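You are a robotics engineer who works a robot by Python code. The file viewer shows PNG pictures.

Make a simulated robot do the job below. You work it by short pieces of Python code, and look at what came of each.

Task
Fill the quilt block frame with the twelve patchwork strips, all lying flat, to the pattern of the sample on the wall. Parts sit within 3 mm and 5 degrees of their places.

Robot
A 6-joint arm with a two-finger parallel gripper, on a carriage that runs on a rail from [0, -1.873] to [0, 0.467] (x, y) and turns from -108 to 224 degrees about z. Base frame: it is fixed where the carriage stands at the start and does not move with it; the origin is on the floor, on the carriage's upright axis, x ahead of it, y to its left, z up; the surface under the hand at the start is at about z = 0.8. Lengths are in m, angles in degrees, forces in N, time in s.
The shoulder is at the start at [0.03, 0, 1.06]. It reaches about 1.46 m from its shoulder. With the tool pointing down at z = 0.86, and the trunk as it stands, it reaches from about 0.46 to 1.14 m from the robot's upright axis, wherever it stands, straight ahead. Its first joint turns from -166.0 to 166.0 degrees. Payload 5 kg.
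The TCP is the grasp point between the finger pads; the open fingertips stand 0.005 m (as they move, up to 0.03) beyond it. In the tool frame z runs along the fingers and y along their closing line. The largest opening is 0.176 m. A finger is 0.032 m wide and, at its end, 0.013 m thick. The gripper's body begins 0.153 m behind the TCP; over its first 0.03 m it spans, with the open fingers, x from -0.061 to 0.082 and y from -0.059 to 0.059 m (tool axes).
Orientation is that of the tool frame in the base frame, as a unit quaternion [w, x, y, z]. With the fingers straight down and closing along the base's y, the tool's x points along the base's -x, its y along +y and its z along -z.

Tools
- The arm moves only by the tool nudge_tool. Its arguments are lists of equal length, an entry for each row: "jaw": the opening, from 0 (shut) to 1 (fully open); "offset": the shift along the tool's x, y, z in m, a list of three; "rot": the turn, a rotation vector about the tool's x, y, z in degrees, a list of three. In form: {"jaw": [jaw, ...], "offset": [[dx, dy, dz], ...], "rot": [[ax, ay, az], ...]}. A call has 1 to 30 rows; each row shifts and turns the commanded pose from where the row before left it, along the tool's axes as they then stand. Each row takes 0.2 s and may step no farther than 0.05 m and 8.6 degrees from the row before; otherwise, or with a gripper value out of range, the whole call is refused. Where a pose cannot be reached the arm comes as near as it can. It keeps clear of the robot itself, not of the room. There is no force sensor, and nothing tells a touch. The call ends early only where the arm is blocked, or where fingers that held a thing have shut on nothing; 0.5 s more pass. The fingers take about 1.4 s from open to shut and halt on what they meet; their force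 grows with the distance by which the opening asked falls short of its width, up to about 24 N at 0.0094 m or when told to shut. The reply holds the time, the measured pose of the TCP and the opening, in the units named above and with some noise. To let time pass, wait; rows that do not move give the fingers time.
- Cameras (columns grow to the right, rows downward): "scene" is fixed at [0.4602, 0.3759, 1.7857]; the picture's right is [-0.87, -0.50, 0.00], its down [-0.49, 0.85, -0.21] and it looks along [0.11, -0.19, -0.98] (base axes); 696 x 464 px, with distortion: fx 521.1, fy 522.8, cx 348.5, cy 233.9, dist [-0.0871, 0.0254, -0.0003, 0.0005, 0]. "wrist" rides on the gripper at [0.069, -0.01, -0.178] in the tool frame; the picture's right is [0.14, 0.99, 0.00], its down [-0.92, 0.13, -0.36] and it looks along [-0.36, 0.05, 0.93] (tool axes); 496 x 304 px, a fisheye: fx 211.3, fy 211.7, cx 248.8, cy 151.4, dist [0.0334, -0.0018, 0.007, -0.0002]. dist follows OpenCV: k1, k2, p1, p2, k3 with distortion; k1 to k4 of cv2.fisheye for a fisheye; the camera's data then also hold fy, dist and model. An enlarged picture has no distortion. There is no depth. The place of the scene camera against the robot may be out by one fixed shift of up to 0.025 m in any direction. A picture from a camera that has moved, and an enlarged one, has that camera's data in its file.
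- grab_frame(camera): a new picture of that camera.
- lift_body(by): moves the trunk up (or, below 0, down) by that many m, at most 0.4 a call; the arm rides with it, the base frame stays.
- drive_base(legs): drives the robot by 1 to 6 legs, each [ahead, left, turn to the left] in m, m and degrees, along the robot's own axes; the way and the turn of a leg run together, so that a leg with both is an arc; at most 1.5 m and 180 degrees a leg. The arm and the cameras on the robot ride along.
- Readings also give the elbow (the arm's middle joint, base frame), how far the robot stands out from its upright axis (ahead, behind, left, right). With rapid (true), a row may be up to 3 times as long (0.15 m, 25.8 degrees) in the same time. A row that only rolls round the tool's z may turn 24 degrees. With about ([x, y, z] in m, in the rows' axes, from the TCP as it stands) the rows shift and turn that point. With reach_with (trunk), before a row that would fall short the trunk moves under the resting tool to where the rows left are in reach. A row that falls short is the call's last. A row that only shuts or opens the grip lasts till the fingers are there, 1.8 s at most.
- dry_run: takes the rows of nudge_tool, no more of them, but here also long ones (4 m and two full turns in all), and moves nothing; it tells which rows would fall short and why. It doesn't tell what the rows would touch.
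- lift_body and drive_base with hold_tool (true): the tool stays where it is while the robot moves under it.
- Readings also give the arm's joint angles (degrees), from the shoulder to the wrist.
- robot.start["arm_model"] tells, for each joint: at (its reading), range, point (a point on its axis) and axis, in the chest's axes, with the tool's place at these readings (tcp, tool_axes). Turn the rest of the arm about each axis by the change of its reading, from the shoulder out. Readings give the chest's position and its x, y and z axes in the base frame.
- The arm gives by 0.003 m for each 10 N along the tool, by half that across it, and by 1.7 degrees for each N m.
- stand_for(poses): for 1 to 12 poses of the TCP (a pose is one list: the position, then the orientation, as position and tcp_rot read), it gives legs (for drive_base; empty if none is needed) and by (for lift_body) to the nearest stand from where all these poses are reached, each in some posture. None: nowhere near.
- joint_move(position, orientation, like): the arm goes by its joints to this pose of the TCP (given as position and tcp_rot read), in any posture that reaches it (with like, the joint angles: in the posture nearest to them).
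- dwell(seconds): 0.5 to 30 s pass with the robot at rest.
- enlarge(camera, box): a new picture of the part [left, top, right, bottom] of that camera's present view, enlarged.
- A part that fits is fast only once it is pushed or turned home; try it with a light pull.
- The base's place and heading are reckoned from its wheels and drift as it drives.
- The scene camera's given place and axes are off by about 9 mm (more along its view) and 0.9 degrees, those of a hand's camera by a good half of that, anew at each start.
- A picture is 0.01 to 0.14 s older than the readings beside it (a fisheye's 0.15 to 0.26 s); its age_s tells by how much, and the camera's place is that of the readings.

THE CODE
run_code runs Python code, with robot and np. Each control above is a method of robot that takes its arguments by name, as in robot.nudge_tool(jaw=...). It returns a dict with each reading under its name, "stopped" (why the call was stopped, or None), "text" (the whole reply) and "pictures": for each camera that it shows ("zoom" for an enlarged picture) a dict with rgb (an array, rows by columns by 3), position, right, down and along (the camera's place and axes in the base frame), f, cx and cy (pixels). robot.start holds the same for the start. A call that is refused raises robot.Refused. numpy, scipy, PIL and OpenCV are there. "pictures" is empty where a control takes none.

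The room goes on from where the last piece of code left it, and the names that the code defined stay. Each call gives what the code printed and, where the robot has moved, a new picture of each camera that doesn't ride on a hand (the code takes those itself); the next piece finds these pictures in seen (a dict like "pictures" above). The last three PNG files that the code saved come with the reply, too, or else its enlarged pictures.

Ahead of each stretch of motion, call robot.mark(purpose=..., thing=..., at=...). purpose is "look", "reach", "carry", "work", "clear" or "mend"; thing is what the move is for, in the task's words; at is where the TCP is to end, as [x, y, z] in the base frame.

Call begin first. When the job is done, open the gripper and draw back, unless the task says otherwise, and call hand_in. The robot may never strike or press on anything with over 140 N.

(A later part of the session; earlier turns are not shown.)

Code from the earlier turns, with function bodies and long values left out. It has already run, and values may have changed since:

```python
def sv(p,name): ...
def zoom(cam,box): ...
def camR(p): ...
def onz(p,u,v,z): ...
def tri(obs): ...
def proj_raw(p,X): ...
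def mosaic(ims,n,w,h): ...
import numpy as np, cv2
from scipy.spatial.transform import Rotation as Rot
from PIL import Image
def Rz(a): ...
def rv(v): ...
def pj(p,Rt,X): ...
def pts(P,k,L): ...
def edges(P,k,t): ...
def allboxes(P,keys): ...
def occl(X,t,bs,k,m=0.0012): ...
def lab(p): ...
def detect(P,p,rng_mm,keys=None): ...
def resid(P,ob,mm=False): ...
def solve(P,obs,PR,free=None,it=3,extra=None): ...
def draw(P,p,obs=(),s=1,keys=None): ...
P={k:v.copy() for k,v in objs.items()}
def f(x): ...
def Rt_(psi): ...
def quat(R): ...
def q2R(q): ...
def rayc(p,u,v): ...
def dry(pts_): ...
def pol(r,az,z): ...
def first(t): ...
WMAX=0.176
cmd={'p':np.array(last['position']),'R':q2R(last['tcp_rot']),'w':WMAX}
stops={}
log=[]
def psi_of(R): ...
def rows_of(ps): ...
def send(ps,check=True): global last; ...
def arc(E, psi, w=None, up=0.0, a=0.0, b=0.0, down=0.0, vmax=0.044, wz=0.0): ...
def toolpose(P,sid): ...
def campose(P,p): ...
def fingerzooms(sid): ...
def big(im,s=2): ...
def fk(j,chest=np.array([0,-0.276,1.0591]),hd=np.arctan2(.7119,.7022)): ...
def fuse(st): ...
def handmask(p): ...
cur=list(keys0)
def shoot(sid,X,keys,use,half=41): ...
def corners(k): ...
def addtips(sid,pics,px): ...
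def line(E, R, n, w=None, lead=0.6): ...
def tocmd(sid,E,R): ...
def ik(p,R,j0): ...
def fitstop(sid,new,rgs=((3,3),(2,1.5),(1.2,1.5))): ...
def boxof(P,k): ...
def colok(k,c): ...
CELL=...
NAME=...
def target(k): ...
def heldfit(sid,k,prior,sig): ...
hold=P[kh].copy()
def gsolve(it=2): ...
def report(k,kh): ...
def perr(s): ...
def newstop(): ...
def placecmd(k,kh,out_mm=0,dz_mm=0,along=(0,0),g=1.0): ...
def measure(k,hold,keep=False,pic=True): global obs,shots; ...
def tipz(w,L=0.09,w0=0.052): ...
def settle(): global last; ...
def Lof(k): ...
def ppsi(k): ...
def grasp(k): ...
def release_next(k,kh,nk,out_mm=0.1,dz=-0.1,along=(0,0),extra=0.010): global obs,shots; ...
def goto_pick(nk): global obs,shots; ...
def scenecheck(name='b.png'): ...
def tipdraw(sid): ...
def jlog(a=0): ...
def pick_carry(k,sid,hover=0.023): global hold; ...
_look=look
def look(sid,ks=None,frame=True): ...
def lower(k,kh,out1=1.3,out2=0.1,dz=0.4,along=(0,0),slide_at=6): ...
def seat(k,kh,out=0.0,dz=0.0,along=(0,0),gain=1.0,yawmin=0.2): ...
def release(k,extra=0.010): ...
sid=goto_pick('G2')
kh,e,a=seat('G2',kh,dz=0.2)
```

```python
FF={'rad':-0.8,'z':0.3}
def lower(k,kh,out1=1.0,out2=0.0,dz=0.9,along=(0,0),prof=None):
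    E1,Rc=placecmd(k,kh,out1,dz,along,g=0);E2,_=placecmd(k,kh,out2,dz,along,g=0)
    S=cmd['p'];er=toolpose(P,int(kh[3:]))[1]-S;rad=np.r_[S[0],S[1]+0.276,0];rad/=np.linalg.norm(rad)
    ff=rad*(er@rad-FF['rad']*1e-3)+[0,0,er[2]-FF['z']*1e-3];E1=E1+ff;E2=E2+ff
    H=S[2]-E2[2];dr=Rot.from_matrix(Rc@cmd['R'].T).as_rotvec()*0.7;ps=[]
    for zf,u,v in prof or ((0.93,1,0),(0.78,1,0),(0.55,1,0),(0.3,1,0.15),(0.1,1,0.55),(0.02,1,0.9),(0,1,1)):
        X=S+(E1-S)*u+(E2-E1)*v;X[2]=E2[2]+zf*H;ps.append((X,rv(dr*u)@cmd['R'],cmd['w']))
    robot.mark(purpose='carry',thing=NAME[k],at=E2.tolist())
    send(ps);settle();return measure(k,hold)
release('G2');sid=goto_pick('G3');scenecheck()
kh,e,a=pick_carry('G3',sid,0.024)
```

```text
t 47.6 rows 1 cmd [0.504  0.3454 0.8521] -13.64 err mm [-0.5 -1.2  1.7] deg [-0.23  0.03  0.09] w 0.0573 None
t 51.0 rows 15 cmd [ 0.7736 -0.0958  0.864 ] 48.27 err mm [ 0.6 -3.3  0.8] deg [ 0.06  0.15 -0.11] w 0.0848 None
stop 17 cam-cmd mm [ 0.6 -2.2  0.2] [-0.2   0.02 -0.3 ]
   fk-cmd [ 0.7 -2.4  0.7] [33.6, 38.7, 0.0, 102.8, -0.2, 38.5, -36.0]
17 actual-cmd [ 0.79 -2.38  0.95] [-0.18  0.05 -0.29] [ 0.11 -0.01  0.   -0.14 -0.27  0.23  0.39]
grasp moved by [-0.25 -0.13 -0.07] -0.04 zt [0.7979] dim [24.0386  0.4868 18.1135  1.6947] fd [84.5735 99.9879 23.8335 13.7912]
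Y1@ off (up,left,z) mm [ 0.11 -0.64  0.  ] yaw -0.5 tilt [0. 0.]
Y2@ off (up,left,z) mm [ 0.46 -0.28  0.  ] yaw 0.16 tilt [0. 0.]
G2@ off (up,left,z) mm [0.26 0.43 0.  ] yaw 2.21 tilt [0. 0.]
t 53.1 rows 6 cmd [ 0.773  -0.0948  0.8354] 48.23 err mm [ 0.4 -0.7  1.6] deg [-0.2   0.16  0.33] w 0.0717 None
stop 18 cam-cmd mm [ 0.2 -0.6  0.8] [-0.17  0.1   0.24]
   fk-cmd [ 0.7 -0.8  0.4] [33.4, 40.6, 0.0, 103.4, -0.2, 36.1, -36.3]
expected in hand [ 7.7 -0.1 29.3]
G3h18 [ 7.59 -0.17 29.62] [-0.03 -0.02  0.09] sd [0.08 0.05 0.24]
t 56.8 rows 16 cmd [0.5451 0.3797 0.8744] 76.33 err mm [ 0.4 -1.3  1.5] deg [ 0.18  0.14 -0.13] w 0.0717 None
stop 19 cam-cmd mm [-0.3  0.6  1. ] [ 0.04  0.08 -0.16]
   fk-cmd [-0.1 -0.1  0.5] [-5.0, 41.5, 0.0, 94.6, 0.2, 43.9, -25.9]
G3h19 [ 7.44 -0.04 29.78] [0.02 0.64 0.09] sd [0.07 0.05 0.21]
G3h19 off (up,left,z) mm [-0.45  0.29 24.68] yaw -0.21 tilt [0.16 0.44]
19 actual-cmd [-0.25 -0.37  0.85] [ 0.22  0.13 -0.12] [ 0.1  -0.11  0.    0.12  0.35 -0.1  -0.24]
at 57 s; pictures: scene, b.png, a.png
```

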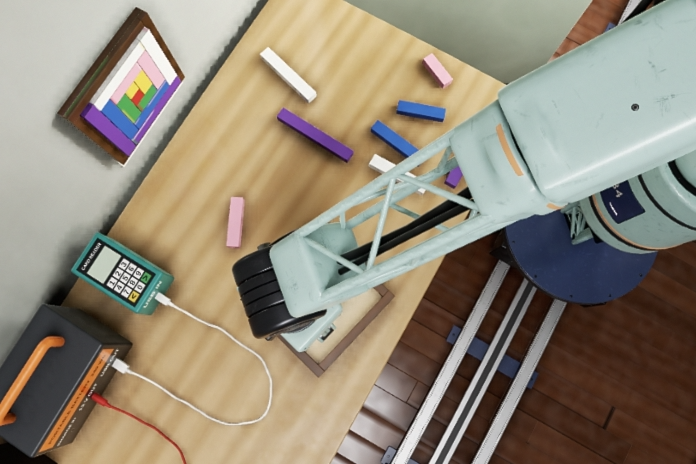

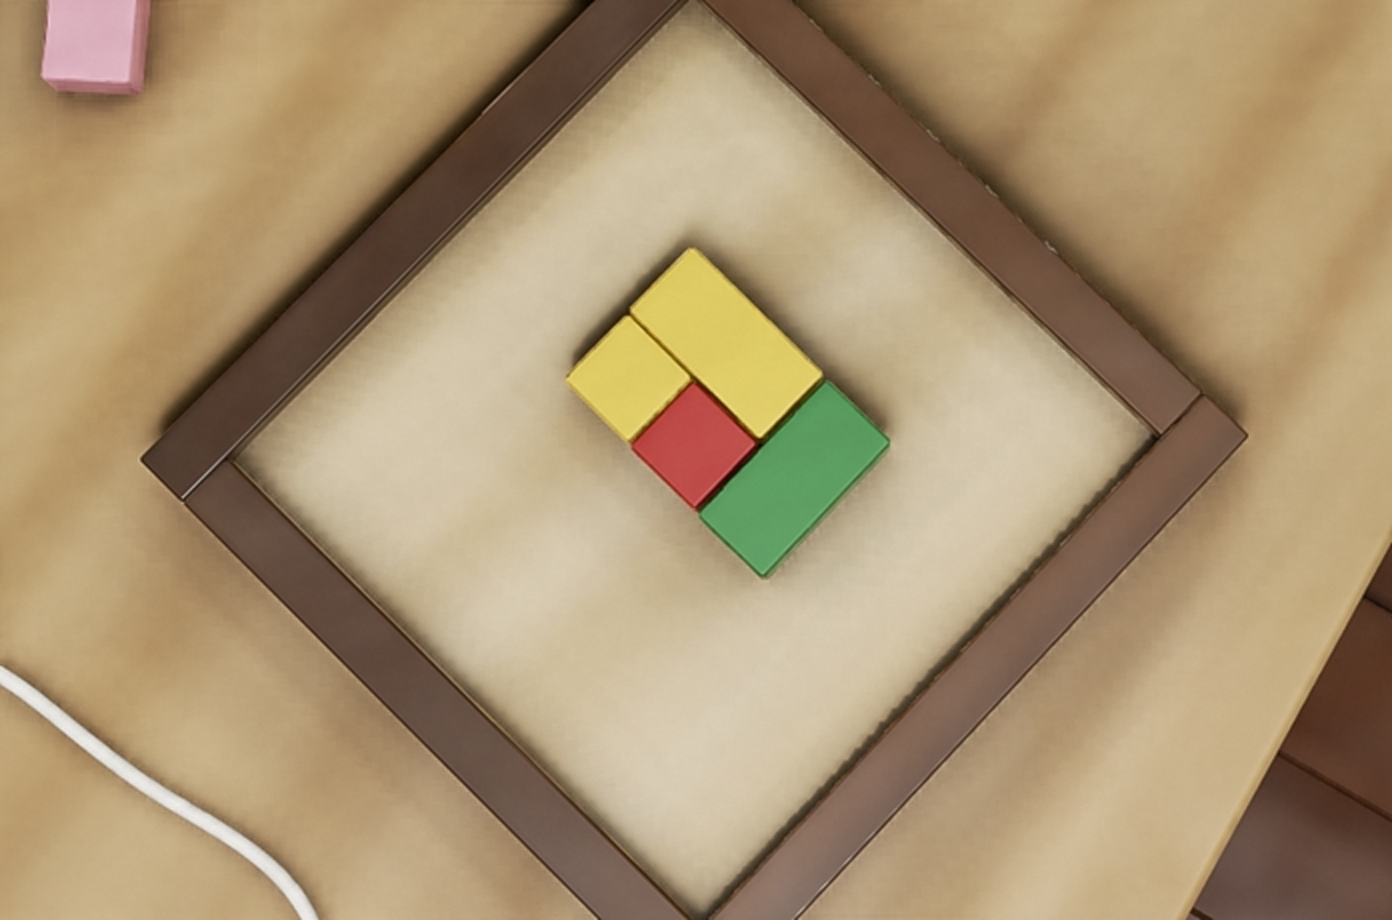

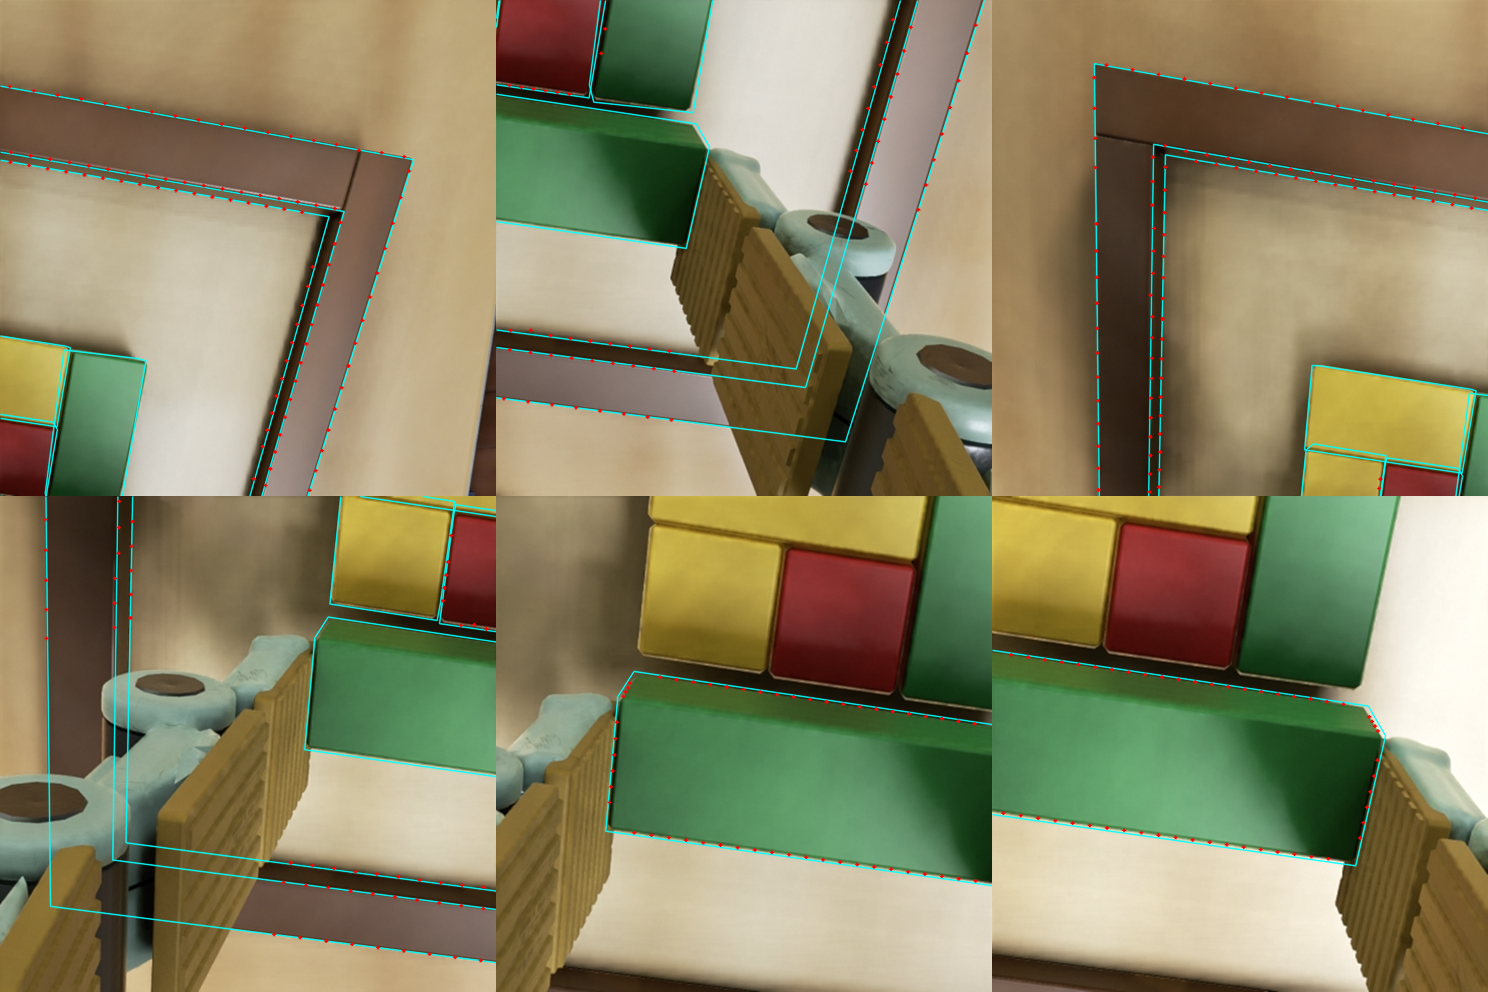

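```python
def wristcheck(sid,kh):
    ks=[k for k in cur if '@' in k];ps=stops[sid]['new'][-4:]
    for k in ks: T,_=target(k[:2]);P[k][:]=[T[0],T[1],P['F'][2]+(np.pi/2 if CELL[k[:2]][2] in 'ud' else 0)]
    pr={k:(P[k].copy(),[.001,.001,.015]) for k in ks}
    for rg,c in((1.5,2),(1,1.5)):
        o=sum([detect(P,q,rg,ks) for q in ps],[]);solve.c=c;sd=solve(P,o,pr,ks,2)
    for k in ks: report(k[:2],k)
wristcheck(int(kh[3:]),kh)
kh,e,a=lower('G3',kh,1.2,0.05);jlog(len(log)-2)
```

```text
Y1@ off (up,left,z) mm [ 0.51 -0.48  0.  ] yaw -0.99 tilt [0. 0.]
Y2@ off (up,left,z) mm [ 0.55 -0.52  0.  ] yaw -0.06 tilt [0. 0.]
G2@ off (up,left,z) mm [-0.07  0.15  0.  ] yaw 0.1 tilt [0. 0.]
t 58.9 rows 7 cmd [0.5457 0.3797 0.8512] 76.47 err mm [-0.5 -0.8  1.8] deg [0.09 0.07 0.29] w 0.0717 None
stop 20 cam-cmd mm [-0.9  0.3 -1.3] [0.02 0.09 0.11]
   fk-cmd [ 0.5 -1.  -0. ] [-4.9, 42.9, 0.0, 95.2, 0.2, 41.9, -26.5]
G3h20 [ 7.47 -0.06 29.58] [-0.01 -0.03  0.1 ] sd [0.1  0.05 0.23]
G3h20 off (up,left,z) mm [0.66 0.18 0.88] yaw 0.23 tilt [0.24 0.16]
20 actual-cmd [ 0.21 -0.45  0.02] [-0.13  0.27  0.18] [ 0.08  0.09  0.   -0.21  0.18  0.4  -0.39]
20 move [-38.44   0.97  -8.97   0.     7.99  10.34] err [ 0.05 -0.04 -0.01  0.21  0.05 -0.02]
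21 move [ 0.03  1.38  0.54 -0.   -1.93 -0.18] err [ 0.12 -0.02  0.15  0.21 -0.02 -0.45]
at 59 s; pictures: scene, a.png
```

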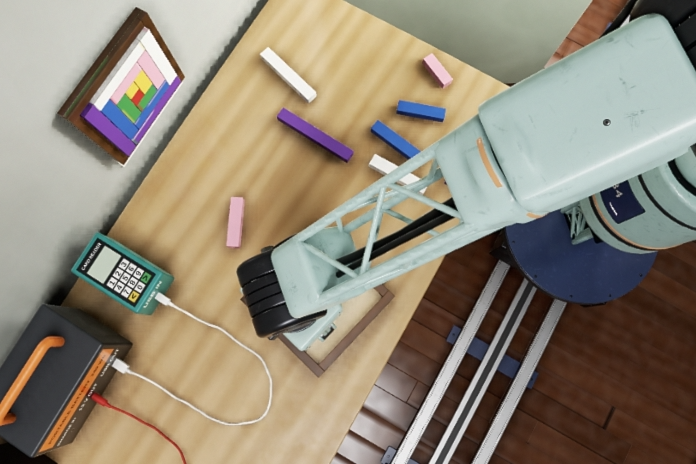

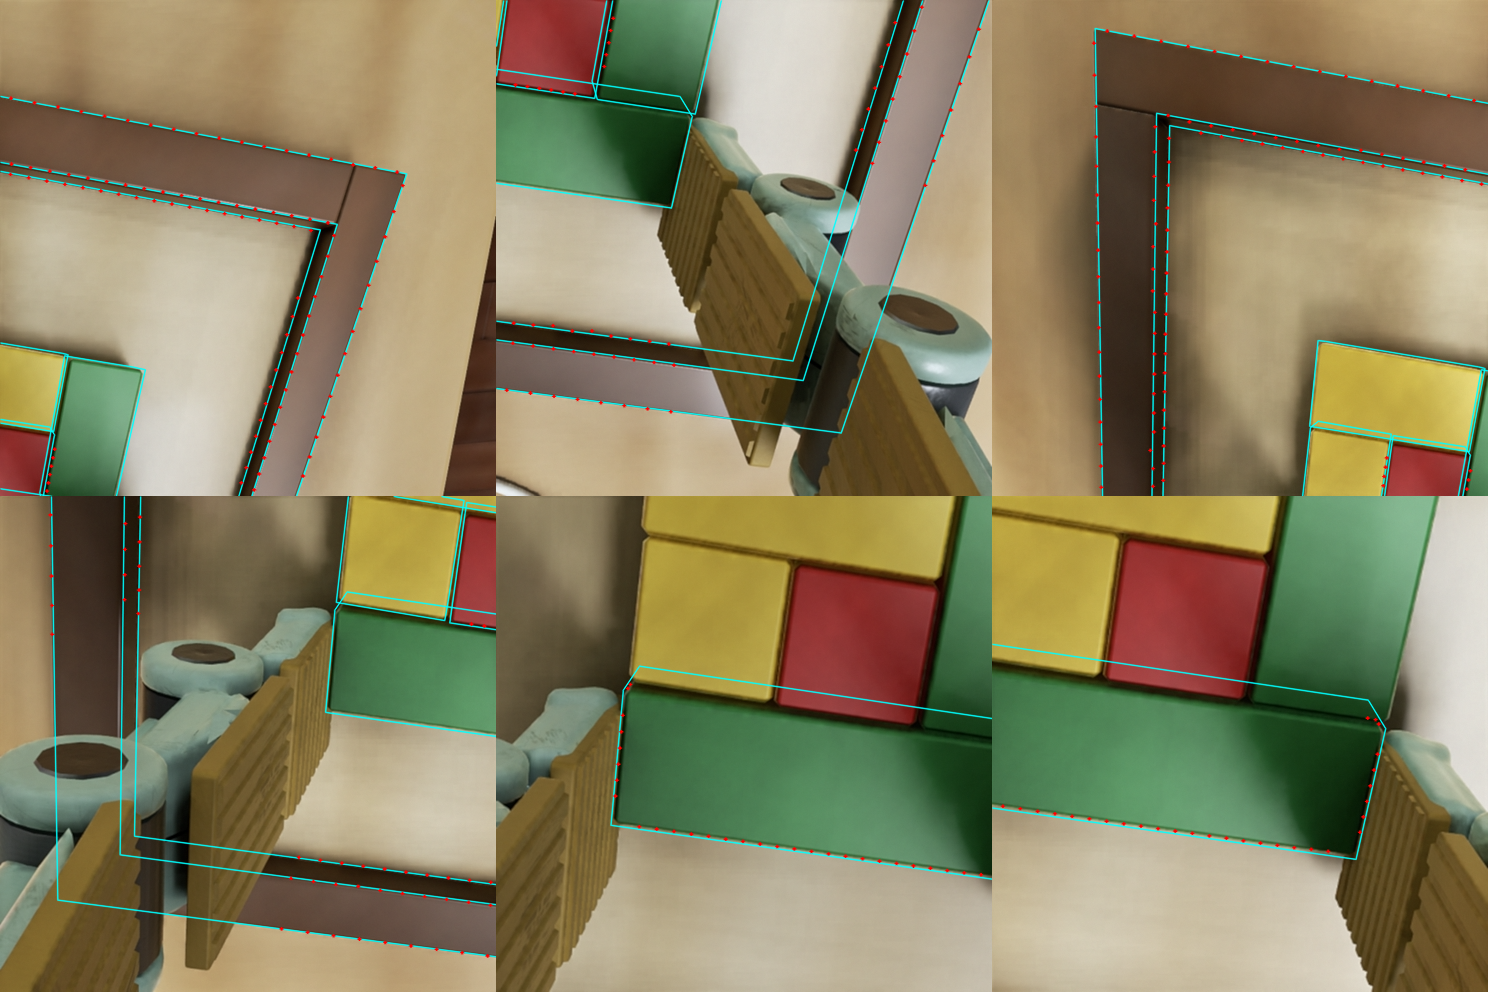

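```python
release('G3');sid=goto_pick('K3');scenecheck()
kh,e,a=pick_carry('K3',sid,0.024)
```

```text
t 60.0 rows 1 cmd [0.5457 0.3797 0.8512] 76.47 err mm [-0.6 -0.8  1.8] deg [0.09 0.07 0.29] w 0.0817 None
t 63.8 rows 16 cmd [ 0.5657 -0.1644  0.8639] 64.68 err mm [-0.9  0.5 -0.5] deg [0.1  0.06 0.15] w 0.0848 None
stop 21 cam-cmd mm [ 0.   1.  -1.4] [0.05 0.06 0.23]
   fk-cmd [ 0.6 -0.1 -1.1] [36.0, 27.2, 0.0, 131.1, 0.0, 21.7, -55.4]
21 actual-cmd [ 0.16  0.19 -1.06] [0.05 0.15 0.18] [ 0.03  0.15  0.   -0.09  0.2   0.09 -0.39]
grasp moved by [-0.16  0.2   0.14] -0.04 zt [0.7981] dim [24.0283  0.4731 18.1379  1.7243] fd [84.5343 99.9575 23.8495 13.766 ]
Y1@ off (up,left,z) mm [ 0.11 -0.69  0.  ] yaw -0.56 tilt [0. 0.]
Y2@ off (up,left,z) mm [ 0.45 -0.35  0.  ] yaw 0.4 tilt [0. 0.]
G2@ off (up,left,z) mm [0.28 0.36 0.  ] yaw 2.37 tilt [0. 0.]
G3@ off (up,left,z) mm [ 0.58 -0.08  0.  ] yaw 0.17 tilt [0. 0.]
t 66.6 rows 6 cmd [ 0.5655 -0.1643  0.8366] 64.64 err mm [ 1.2 -0.1  0.8] deg [-0.06  0.1   0.19] w 0.0716 None
stop 22 cam-cmd mm [ 0.6 -0.7  1.2] [-0.05  0.14  0.18]
   fk-cmd [-0.3 -1.6  0.3] [36.1, 29.6, 0.0, 131.9, -0.1, 18.6, -55.5]
expected in hand [ 6.   0.7 30.1]
K3h22 [ 5.91 -0.08 30.16] [ 0.03  0.27 -0.02] sd [0.08 0.05 0.24]
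t 70.1 rows 15 cmd [0.5907 0.3357 0.8751] -13.69 err mm [ 0.1 -1.   1.5] deg [0.24 0.09 0.25] w 0.0716 None
stop 23 cam-cmd mm [ 2.2 -0.7 -0.2] [0.12 0.   0.28]
   fk-cmd [-0.1 -1.2 -0.4] [-0.5, 41.3, 0.0, 95.1, 0.3, 43.6, 59.0]
K3h23 [ 5.76 -0.09 30.34] [0.03 0.74 0.06] sd [0.08 0.05 0.22]
K3h23 off (up,left,z) mm [ 1.89 -1.04 23.9 ] yaw 0.27 tilt [ 0.87 -0.1 ]
23 actual-cmd [ 0.98 -1.29  0.04] [0.16 0.1  0.33] [ 0.19 -0.03  0.    0.07  0.26 -0.08 -0.7 ]
at 71 s; pictures: scene, b.png, a.png
```

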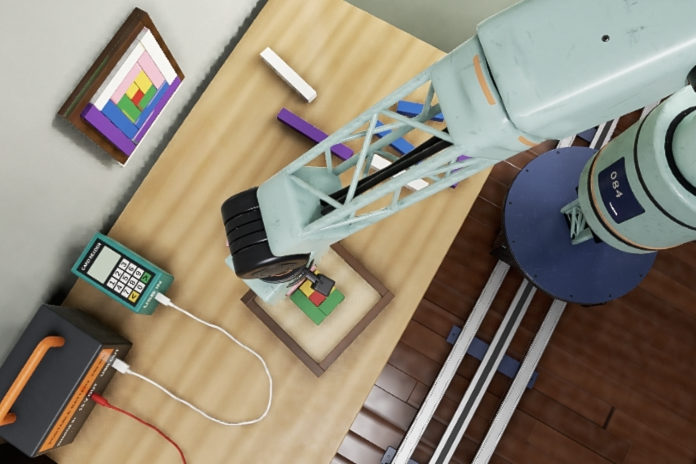

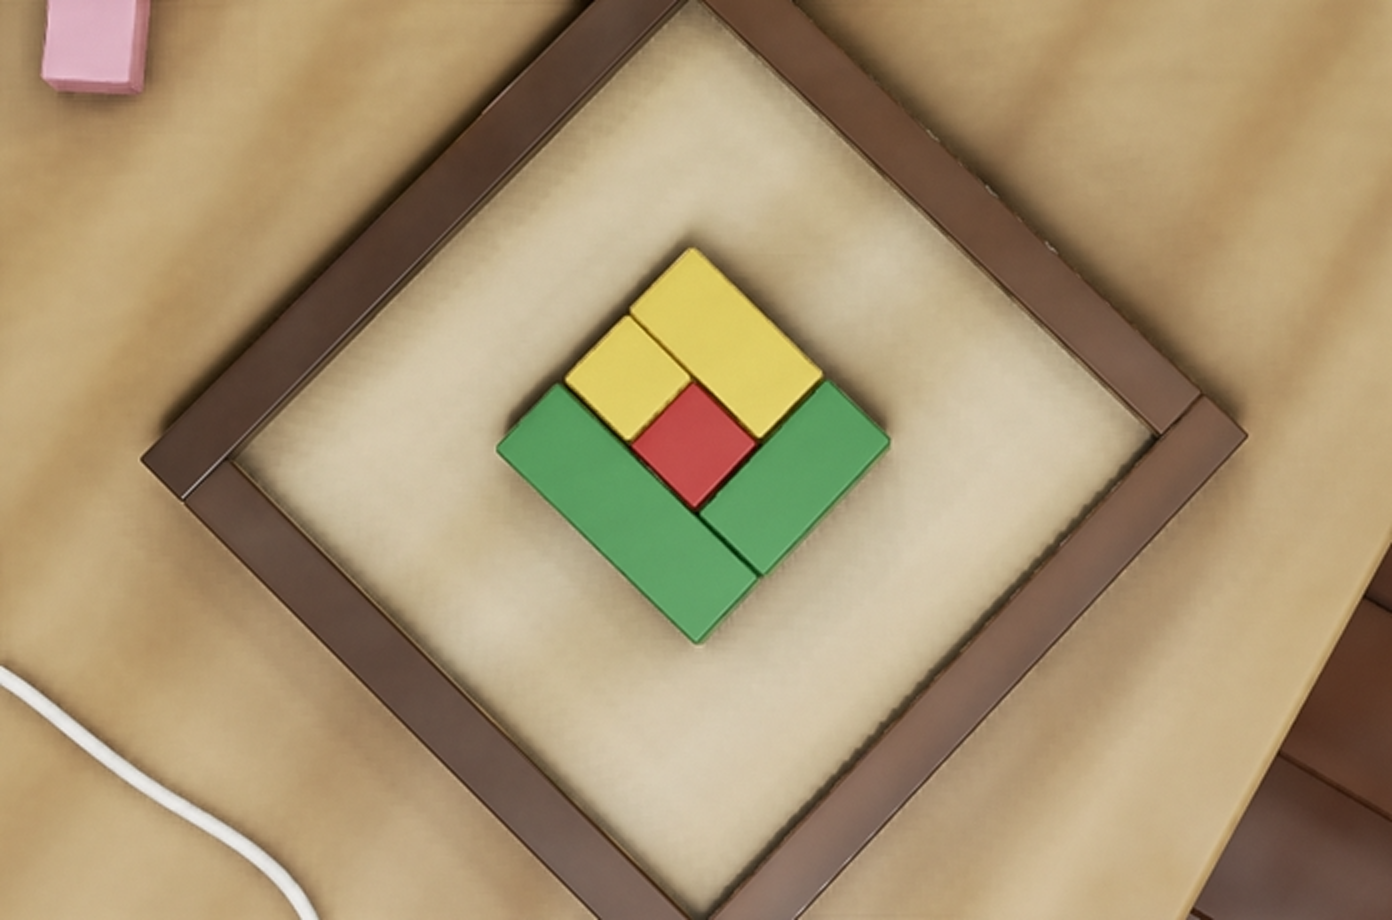

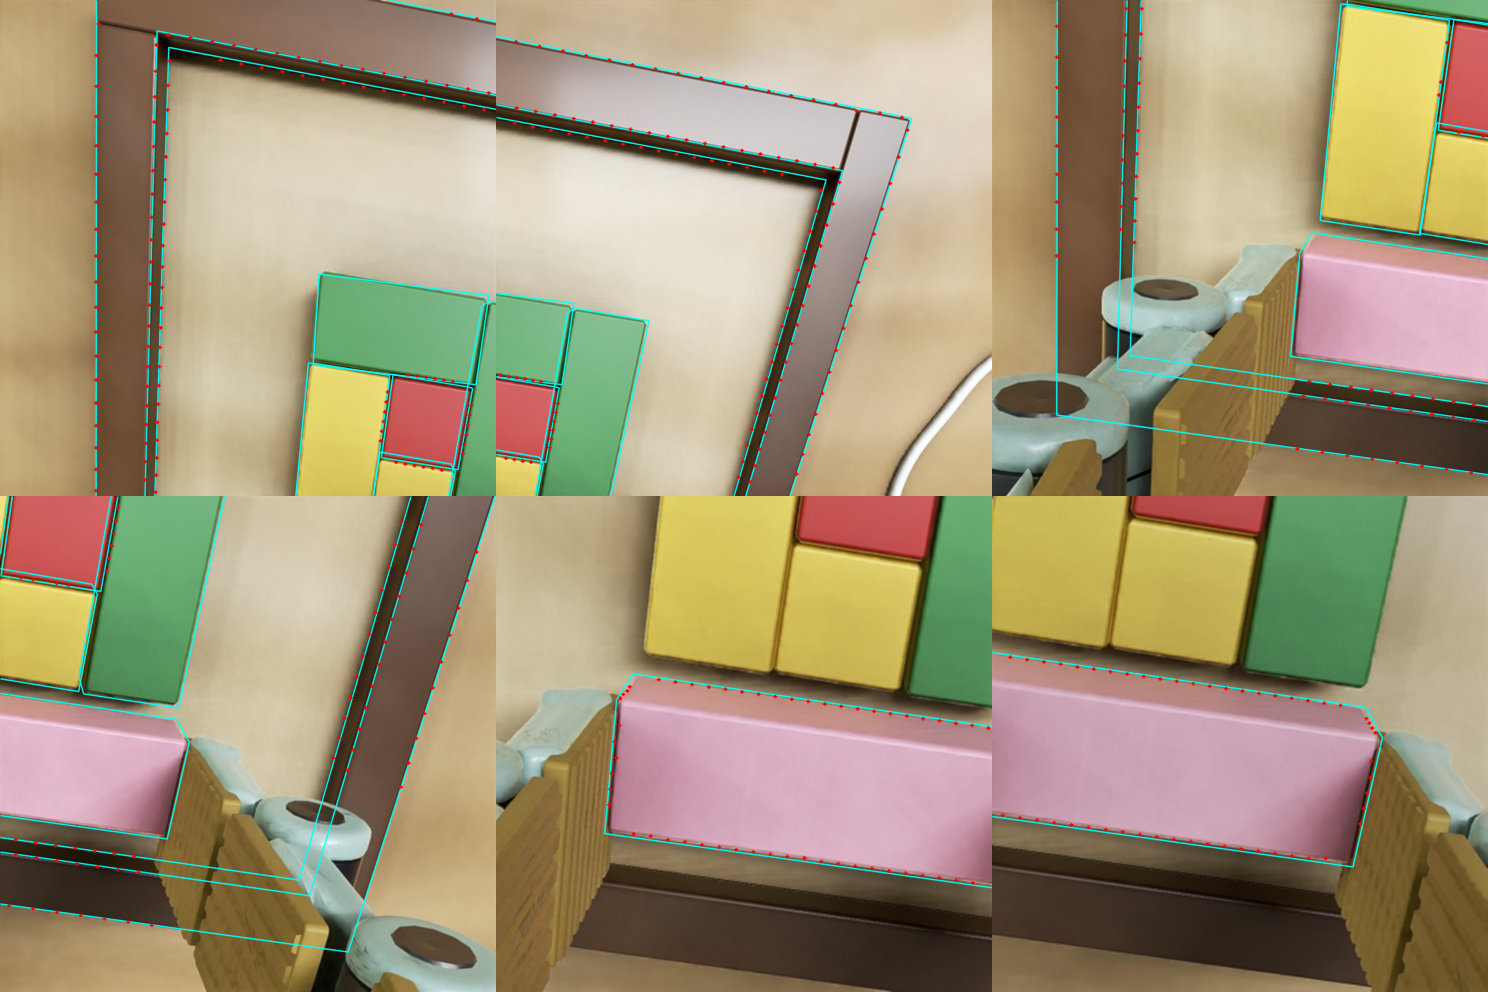

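```python
_edges=edges
def edges(P,k,t):
    E=_edges(P,k,t)
    return [e for e in E if e[0][3]>0] if k=='F' else E
def look(sid,ks=None,frame=True):
    new=_look(sid,ks,frame)
    for p in new: p['use']=[k_ for k_ in p['use'] if '@' not in k_ and k_!='R1']
    return new
def lower(k,kh,out1=1.0,out2=0.0,dz=0.9,along=(0,0),prof=None,keep_t=0.5):
    E1,Rc=placecmd(k,kh,out1,dz,along,g=0);E2,_=placecmd(k,kh,out2,dz,along,g=0)
    S=cmd['p'];er=toolpose(P,int(kh[3:]))[1]-S;rad=np.r_[S[0],S[1]+0.276,0];rad/=np.linalg.norm(rad);tan=np.cross([0,0,1],rad)
    ff=rad*(er@rad-FF['rad']*1e-3)+[0,0,er[2]-FF['z']*1e-3]+tan*(er@tan)*(1-keep_t);E1=E1+ff;E2=E2+ff
    H=S[2]-E2[2];dr=Rot.from_matrix(Rc@cmd['R'].T).as_rotvec()*0.5;ps=[]
    for zf,u,v in prof or ((0.93,1,0),(0.78,1,0),(0.55,1,0),(0.3,1,0.15),(0.1,1,0.55),(0.02,1,0.9),(0,1,1)):
        X=S+(E1-S)*u+(E2-E1)*v;X[2]=E2[2]+zf*H;ps.append((X,rv(dr*u)@cmd['R'],cmd['w']))
    robot.mark(purpose='carry',thing=NAME[k],at=E2.tolist())
    send(ps);settle();r=measure(k,hold);e2=toolpose(P,int(r[0][3:]))[1]-cmd['p']
    print('rad,tan,z before',(np.array([er@rad,er@tan,er[2]])*1e3).round(2),'after',(np.array([e2@rad,e2@tan,e2[2]])*1e3).round(2));return r
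FF['rad']=-0.65
kh,e,a=lower('K3',kh,1.3,0.0);jlog(len(log)-2)
```

```text
t 72.2 rows 7 cmd [0.5899 0.3368 0.8518] -13.82 err mm [-0.1 -1.8  1.1] deg [ 0.11 -0.01 -0.07] w 0.0716 None
stop 24 cam-cmd mm [ 0.5  0.8 -0.7] [ 0.1   0.03 -0.11]
   fk-cmd [ 0.1 -0.8 -1.6] [-0.6, 42.8, 0.0, 95.6, 0.3, 41.6, 59.7]
K3h24 [ 5.78 -0.07 30.64] [0.04 0.24 0.26] sd [0.12 0.06 0.25]
K3h24 off (up,left,z) mm [-0.13  0.92 -0.39] yaw -0.46 tilt [ 0.38 -0.06]
24 actual-cmd [ 0.24 -0.14 -0.72] [ 0.13  0.11 -0.05] [ 0.09  0.04  0.    0.02  0.26 -0.07 -0.23]
rad,tan,z before [-0.25 -1.6   0.04] after [ 0.07 -0.27 -0.72]
25 move [-36.6   11.71 -36.95   0.01  25.24 114.93] err [ 0.24 -0.03  0.13  0.31 -0.19 -0.72]
26 move [-0.09  1.39  0.55 -0.   -1.94  0.23] err [ 0.03 -0.02  0.08  0.21 -0.05 -0.25]
at 73 s; pictures: scene, a.png
```

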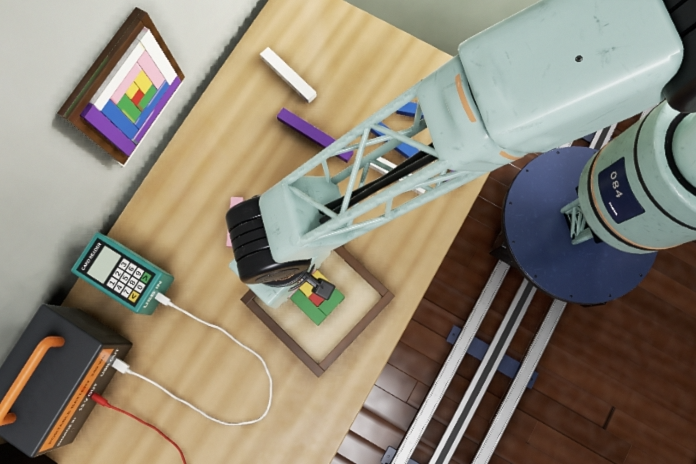

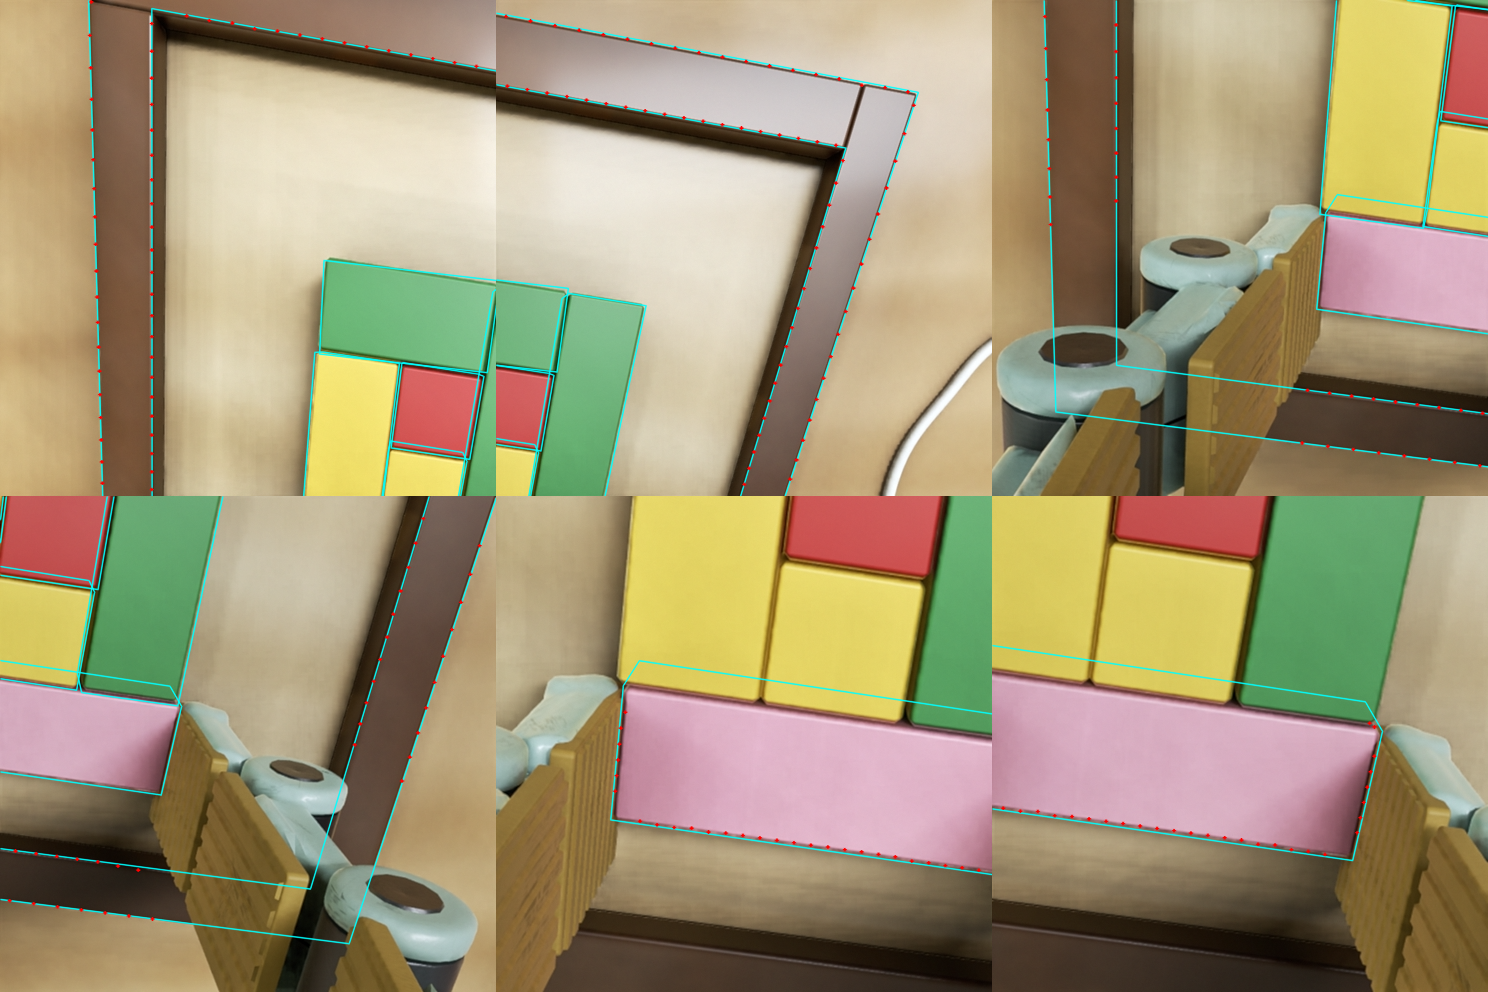

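```python
kh,e,a=seat('K3',kh,dz=0.0,gain=0.9,yawmin=1);jlog(len(log)-1)
```

```text
t 72.9 rows 1 cmd [0.5898 0.336  0.8522] -13.82 err mm [1.  0.1 0.3] deg [ 0.11 -0.01 -0.07] w 0.0716 None
stop 25 cam-cmd mm [ 0.6  1.4 -1. ] [ 0.1   0.03 -0.11]
   fk-cmd [ 0.6  0.2 -0.6] [-0.6, 42.7, 0.0, 95.6, 0.3, 41.6, 59.7]
K3h25 [ 5.81 -0.05 30.56] [0.03 0.22 0.33] sd [0.11 0.06 0.25]
K3h25 off (up,left,z) mm [-0.2   0.86 -0.03] yaw -0.52 tilt [ 0.34 -0.08]
25 actual-cmd [ 0.25  0.58 -0.78] [ 0.14  0.1  -0.05] [ 0.05  0.07  0.   -0.04  0.25 -0.06 -0.19]
27 move [ 0.03 -0.06  0.09 -0.   -0.03 -0.03] err [ 0.09  0.04 -0.    0.31 -0.13 -0.22]
at 73 s; pictures: scene, a.png
```

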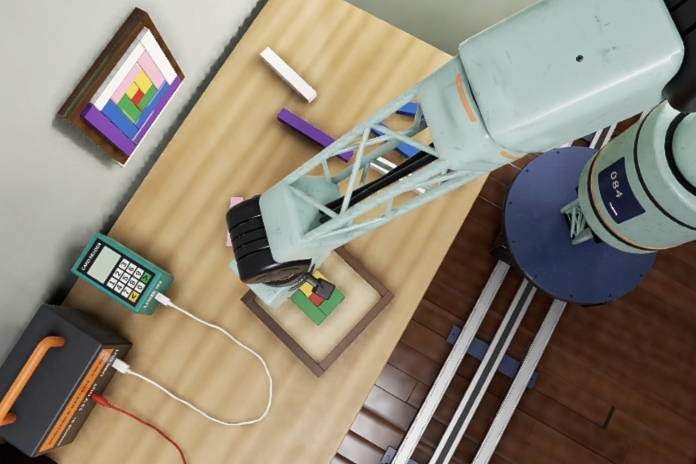

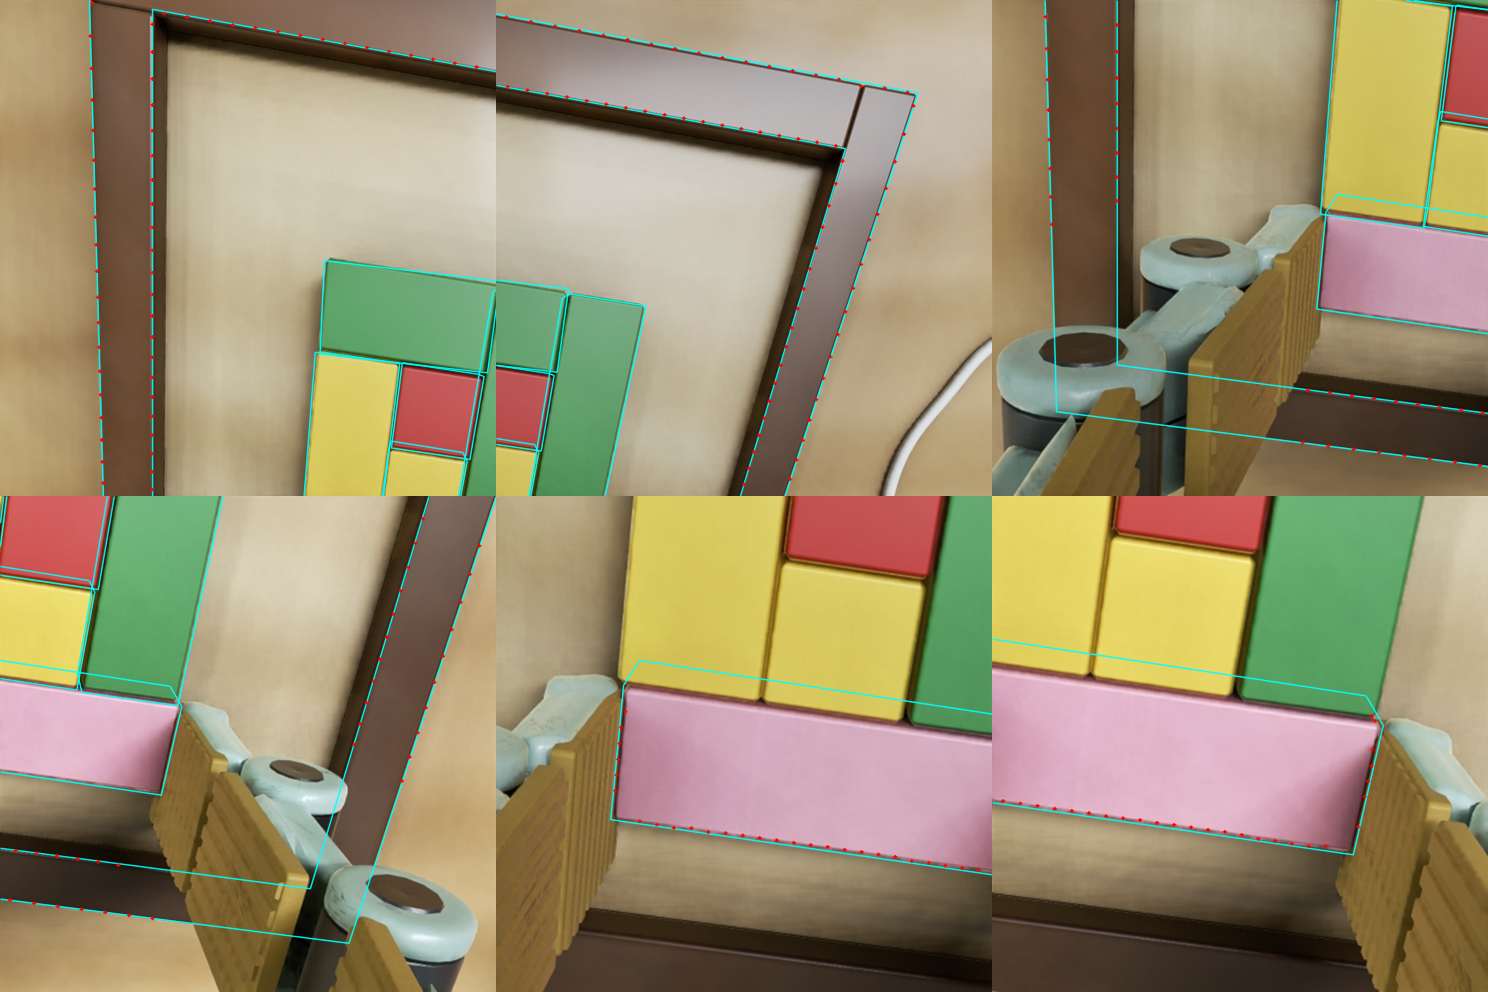

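```python
def scenecheck(name='b.png'):
    ps=[]
    for box in ([235,240,400,350],[235,240,400,350],[222,235,414,363]):
        q=zoom('scene',box);q.update(stop='scene');ps.append(q)
    Image.fromarray(topview(ps[::-1])).save(name)
def topview(ps,S=6,z=None,grid=True):
    g=(100-(np.arange(200*S)+.5)/S)*1e-3;Lf,U=np.meshgrid(g,g);z=P['zt'][0]+P['fd'][3]+P['dim'][2]-0.0008 if z is None else z
    X=np.stack([U,Lf,0*U],-1).reshape(-1,3)@Rz(P['F'][2]).T+[P['F'][0],P['F'][1],z];im=np.zeros((200*S,200*S,3),np.uint8)
    for p in ps:
        uv=pj(p,campose(P,p),X)[0].reshape(200*S,200*S,2).astype(np.float32);h,w=p['rgb'].shape[:2]
        ok=(uv[...,0]>1)&(uv[...,0]<w-2)&(uv[...,1]>1)&(uv[...,1]<h-2);im[ok]=cv2.remap(p['rgb'],uv[...,0],uv[...,1],cv2.INTER_CUBIC)[ok]
    if grid:
        for i in range(8):
            for j in range(8):
                cv2.drawMarker(im,(int((100+(i-3.5)*P['dim'][0]*1e3)*S),int((100+(j-3.5)*P['dim'][0]*1e3)*S)),(0,255,255),cv2.MARKER_CROSS,30,1)
    return im
release('K3');sid=goto_pick('K4');scenecheck()
kh,e,a=pick_carry('K4',sid,0.024)
```

```text
t 74.5 rows 1 cmd [0.5898 0.336  0.8522] -13.82 err mm [0.2 0.5 1.4] deg [ 0.11 -0.01 -0.07] w 0.0818 None
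t 76.8 rows 9 cmd [0.7407 0.3009 0.8618] 27.36 err mm [ 0.  -0.3  1.1] deg [-0.14  0.08  0.18] w 0.1087 None
stop 26 cam-cmd mm [ 1.1 -0.2  0.7] [-0.21 -0.27 -0.  ]
   fk-cmd [ 1.1 -0.5 -0.9] [7.7, 48.5, 0.0, 80.6, -0.3, 50.9, 10.5]
26 actual-cmd [1.34 0.34 0.09] [-0.27 -0.06  0.03] [-0.06  0.14  0.   -0.35 -0.32  0.32  0.23]
grasp moved by [-0.1  -0.1   0.01] 0.01 zt [0.798] dim [24.0184  0.4365 18.1644  1.7799] fd [84.5253 99.9232 23.9184 13.7631]
t 78.9 rows 6 cmd [0.7399 0.3006 0.8338] 27.37 err mm [-0.4 -1.   0.2] deg [-0.22 -0.05 -0.08] w 0.0958 None
stop 27 cam-cmd mm [1.4 1.7 0.1] [-0.18 -0.12  0.13]
   fk-cmd [ 1.6 -0.4  0.2] [7.7, 49.9, 0.0, 81.3, -0.3, 48.8, 10.5]
expected in hand [-6.8  0.2 26.8]
K4h27 [-6.75  0.   27.14] [0.04 0.26 0.05] sd [0.08 0.06 0.2 ]
t 81.4 rows 10 cmd [0.5362 0.2919 0.872 ] 76.32 err mm [ 1.4 -2.4  1.5] deg [-0.14  0.18  0.04] w 0.0958 None
stop 28 cam-cmd mm [ 0.7 -1.4  2.3] [0.03 0.16 0.09]
   fk-cmd [ 1.  -1.9  0.3] [-1.1, 37.1, 0.0, 105.2, 0.2, 37.8, -30.1]
K4h28 [-6.84  0.04 27.41] [0.06 0.77 0.12] sd [0.07 0.05 0.18]
K4h28 off (up,left,z) mm [ 1.21 -1.89 25.03] yaw -0.05 tilt [0.07 0.72]
28 actual-cmd [ 0.94 -1.79  1.3 ] [0.07 0.12 0.07] [ 0.21 -0.11  0.    0.03  0.23  0.12 -0.46]
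at 82 s; pictures: scene, b.png, a.png
```

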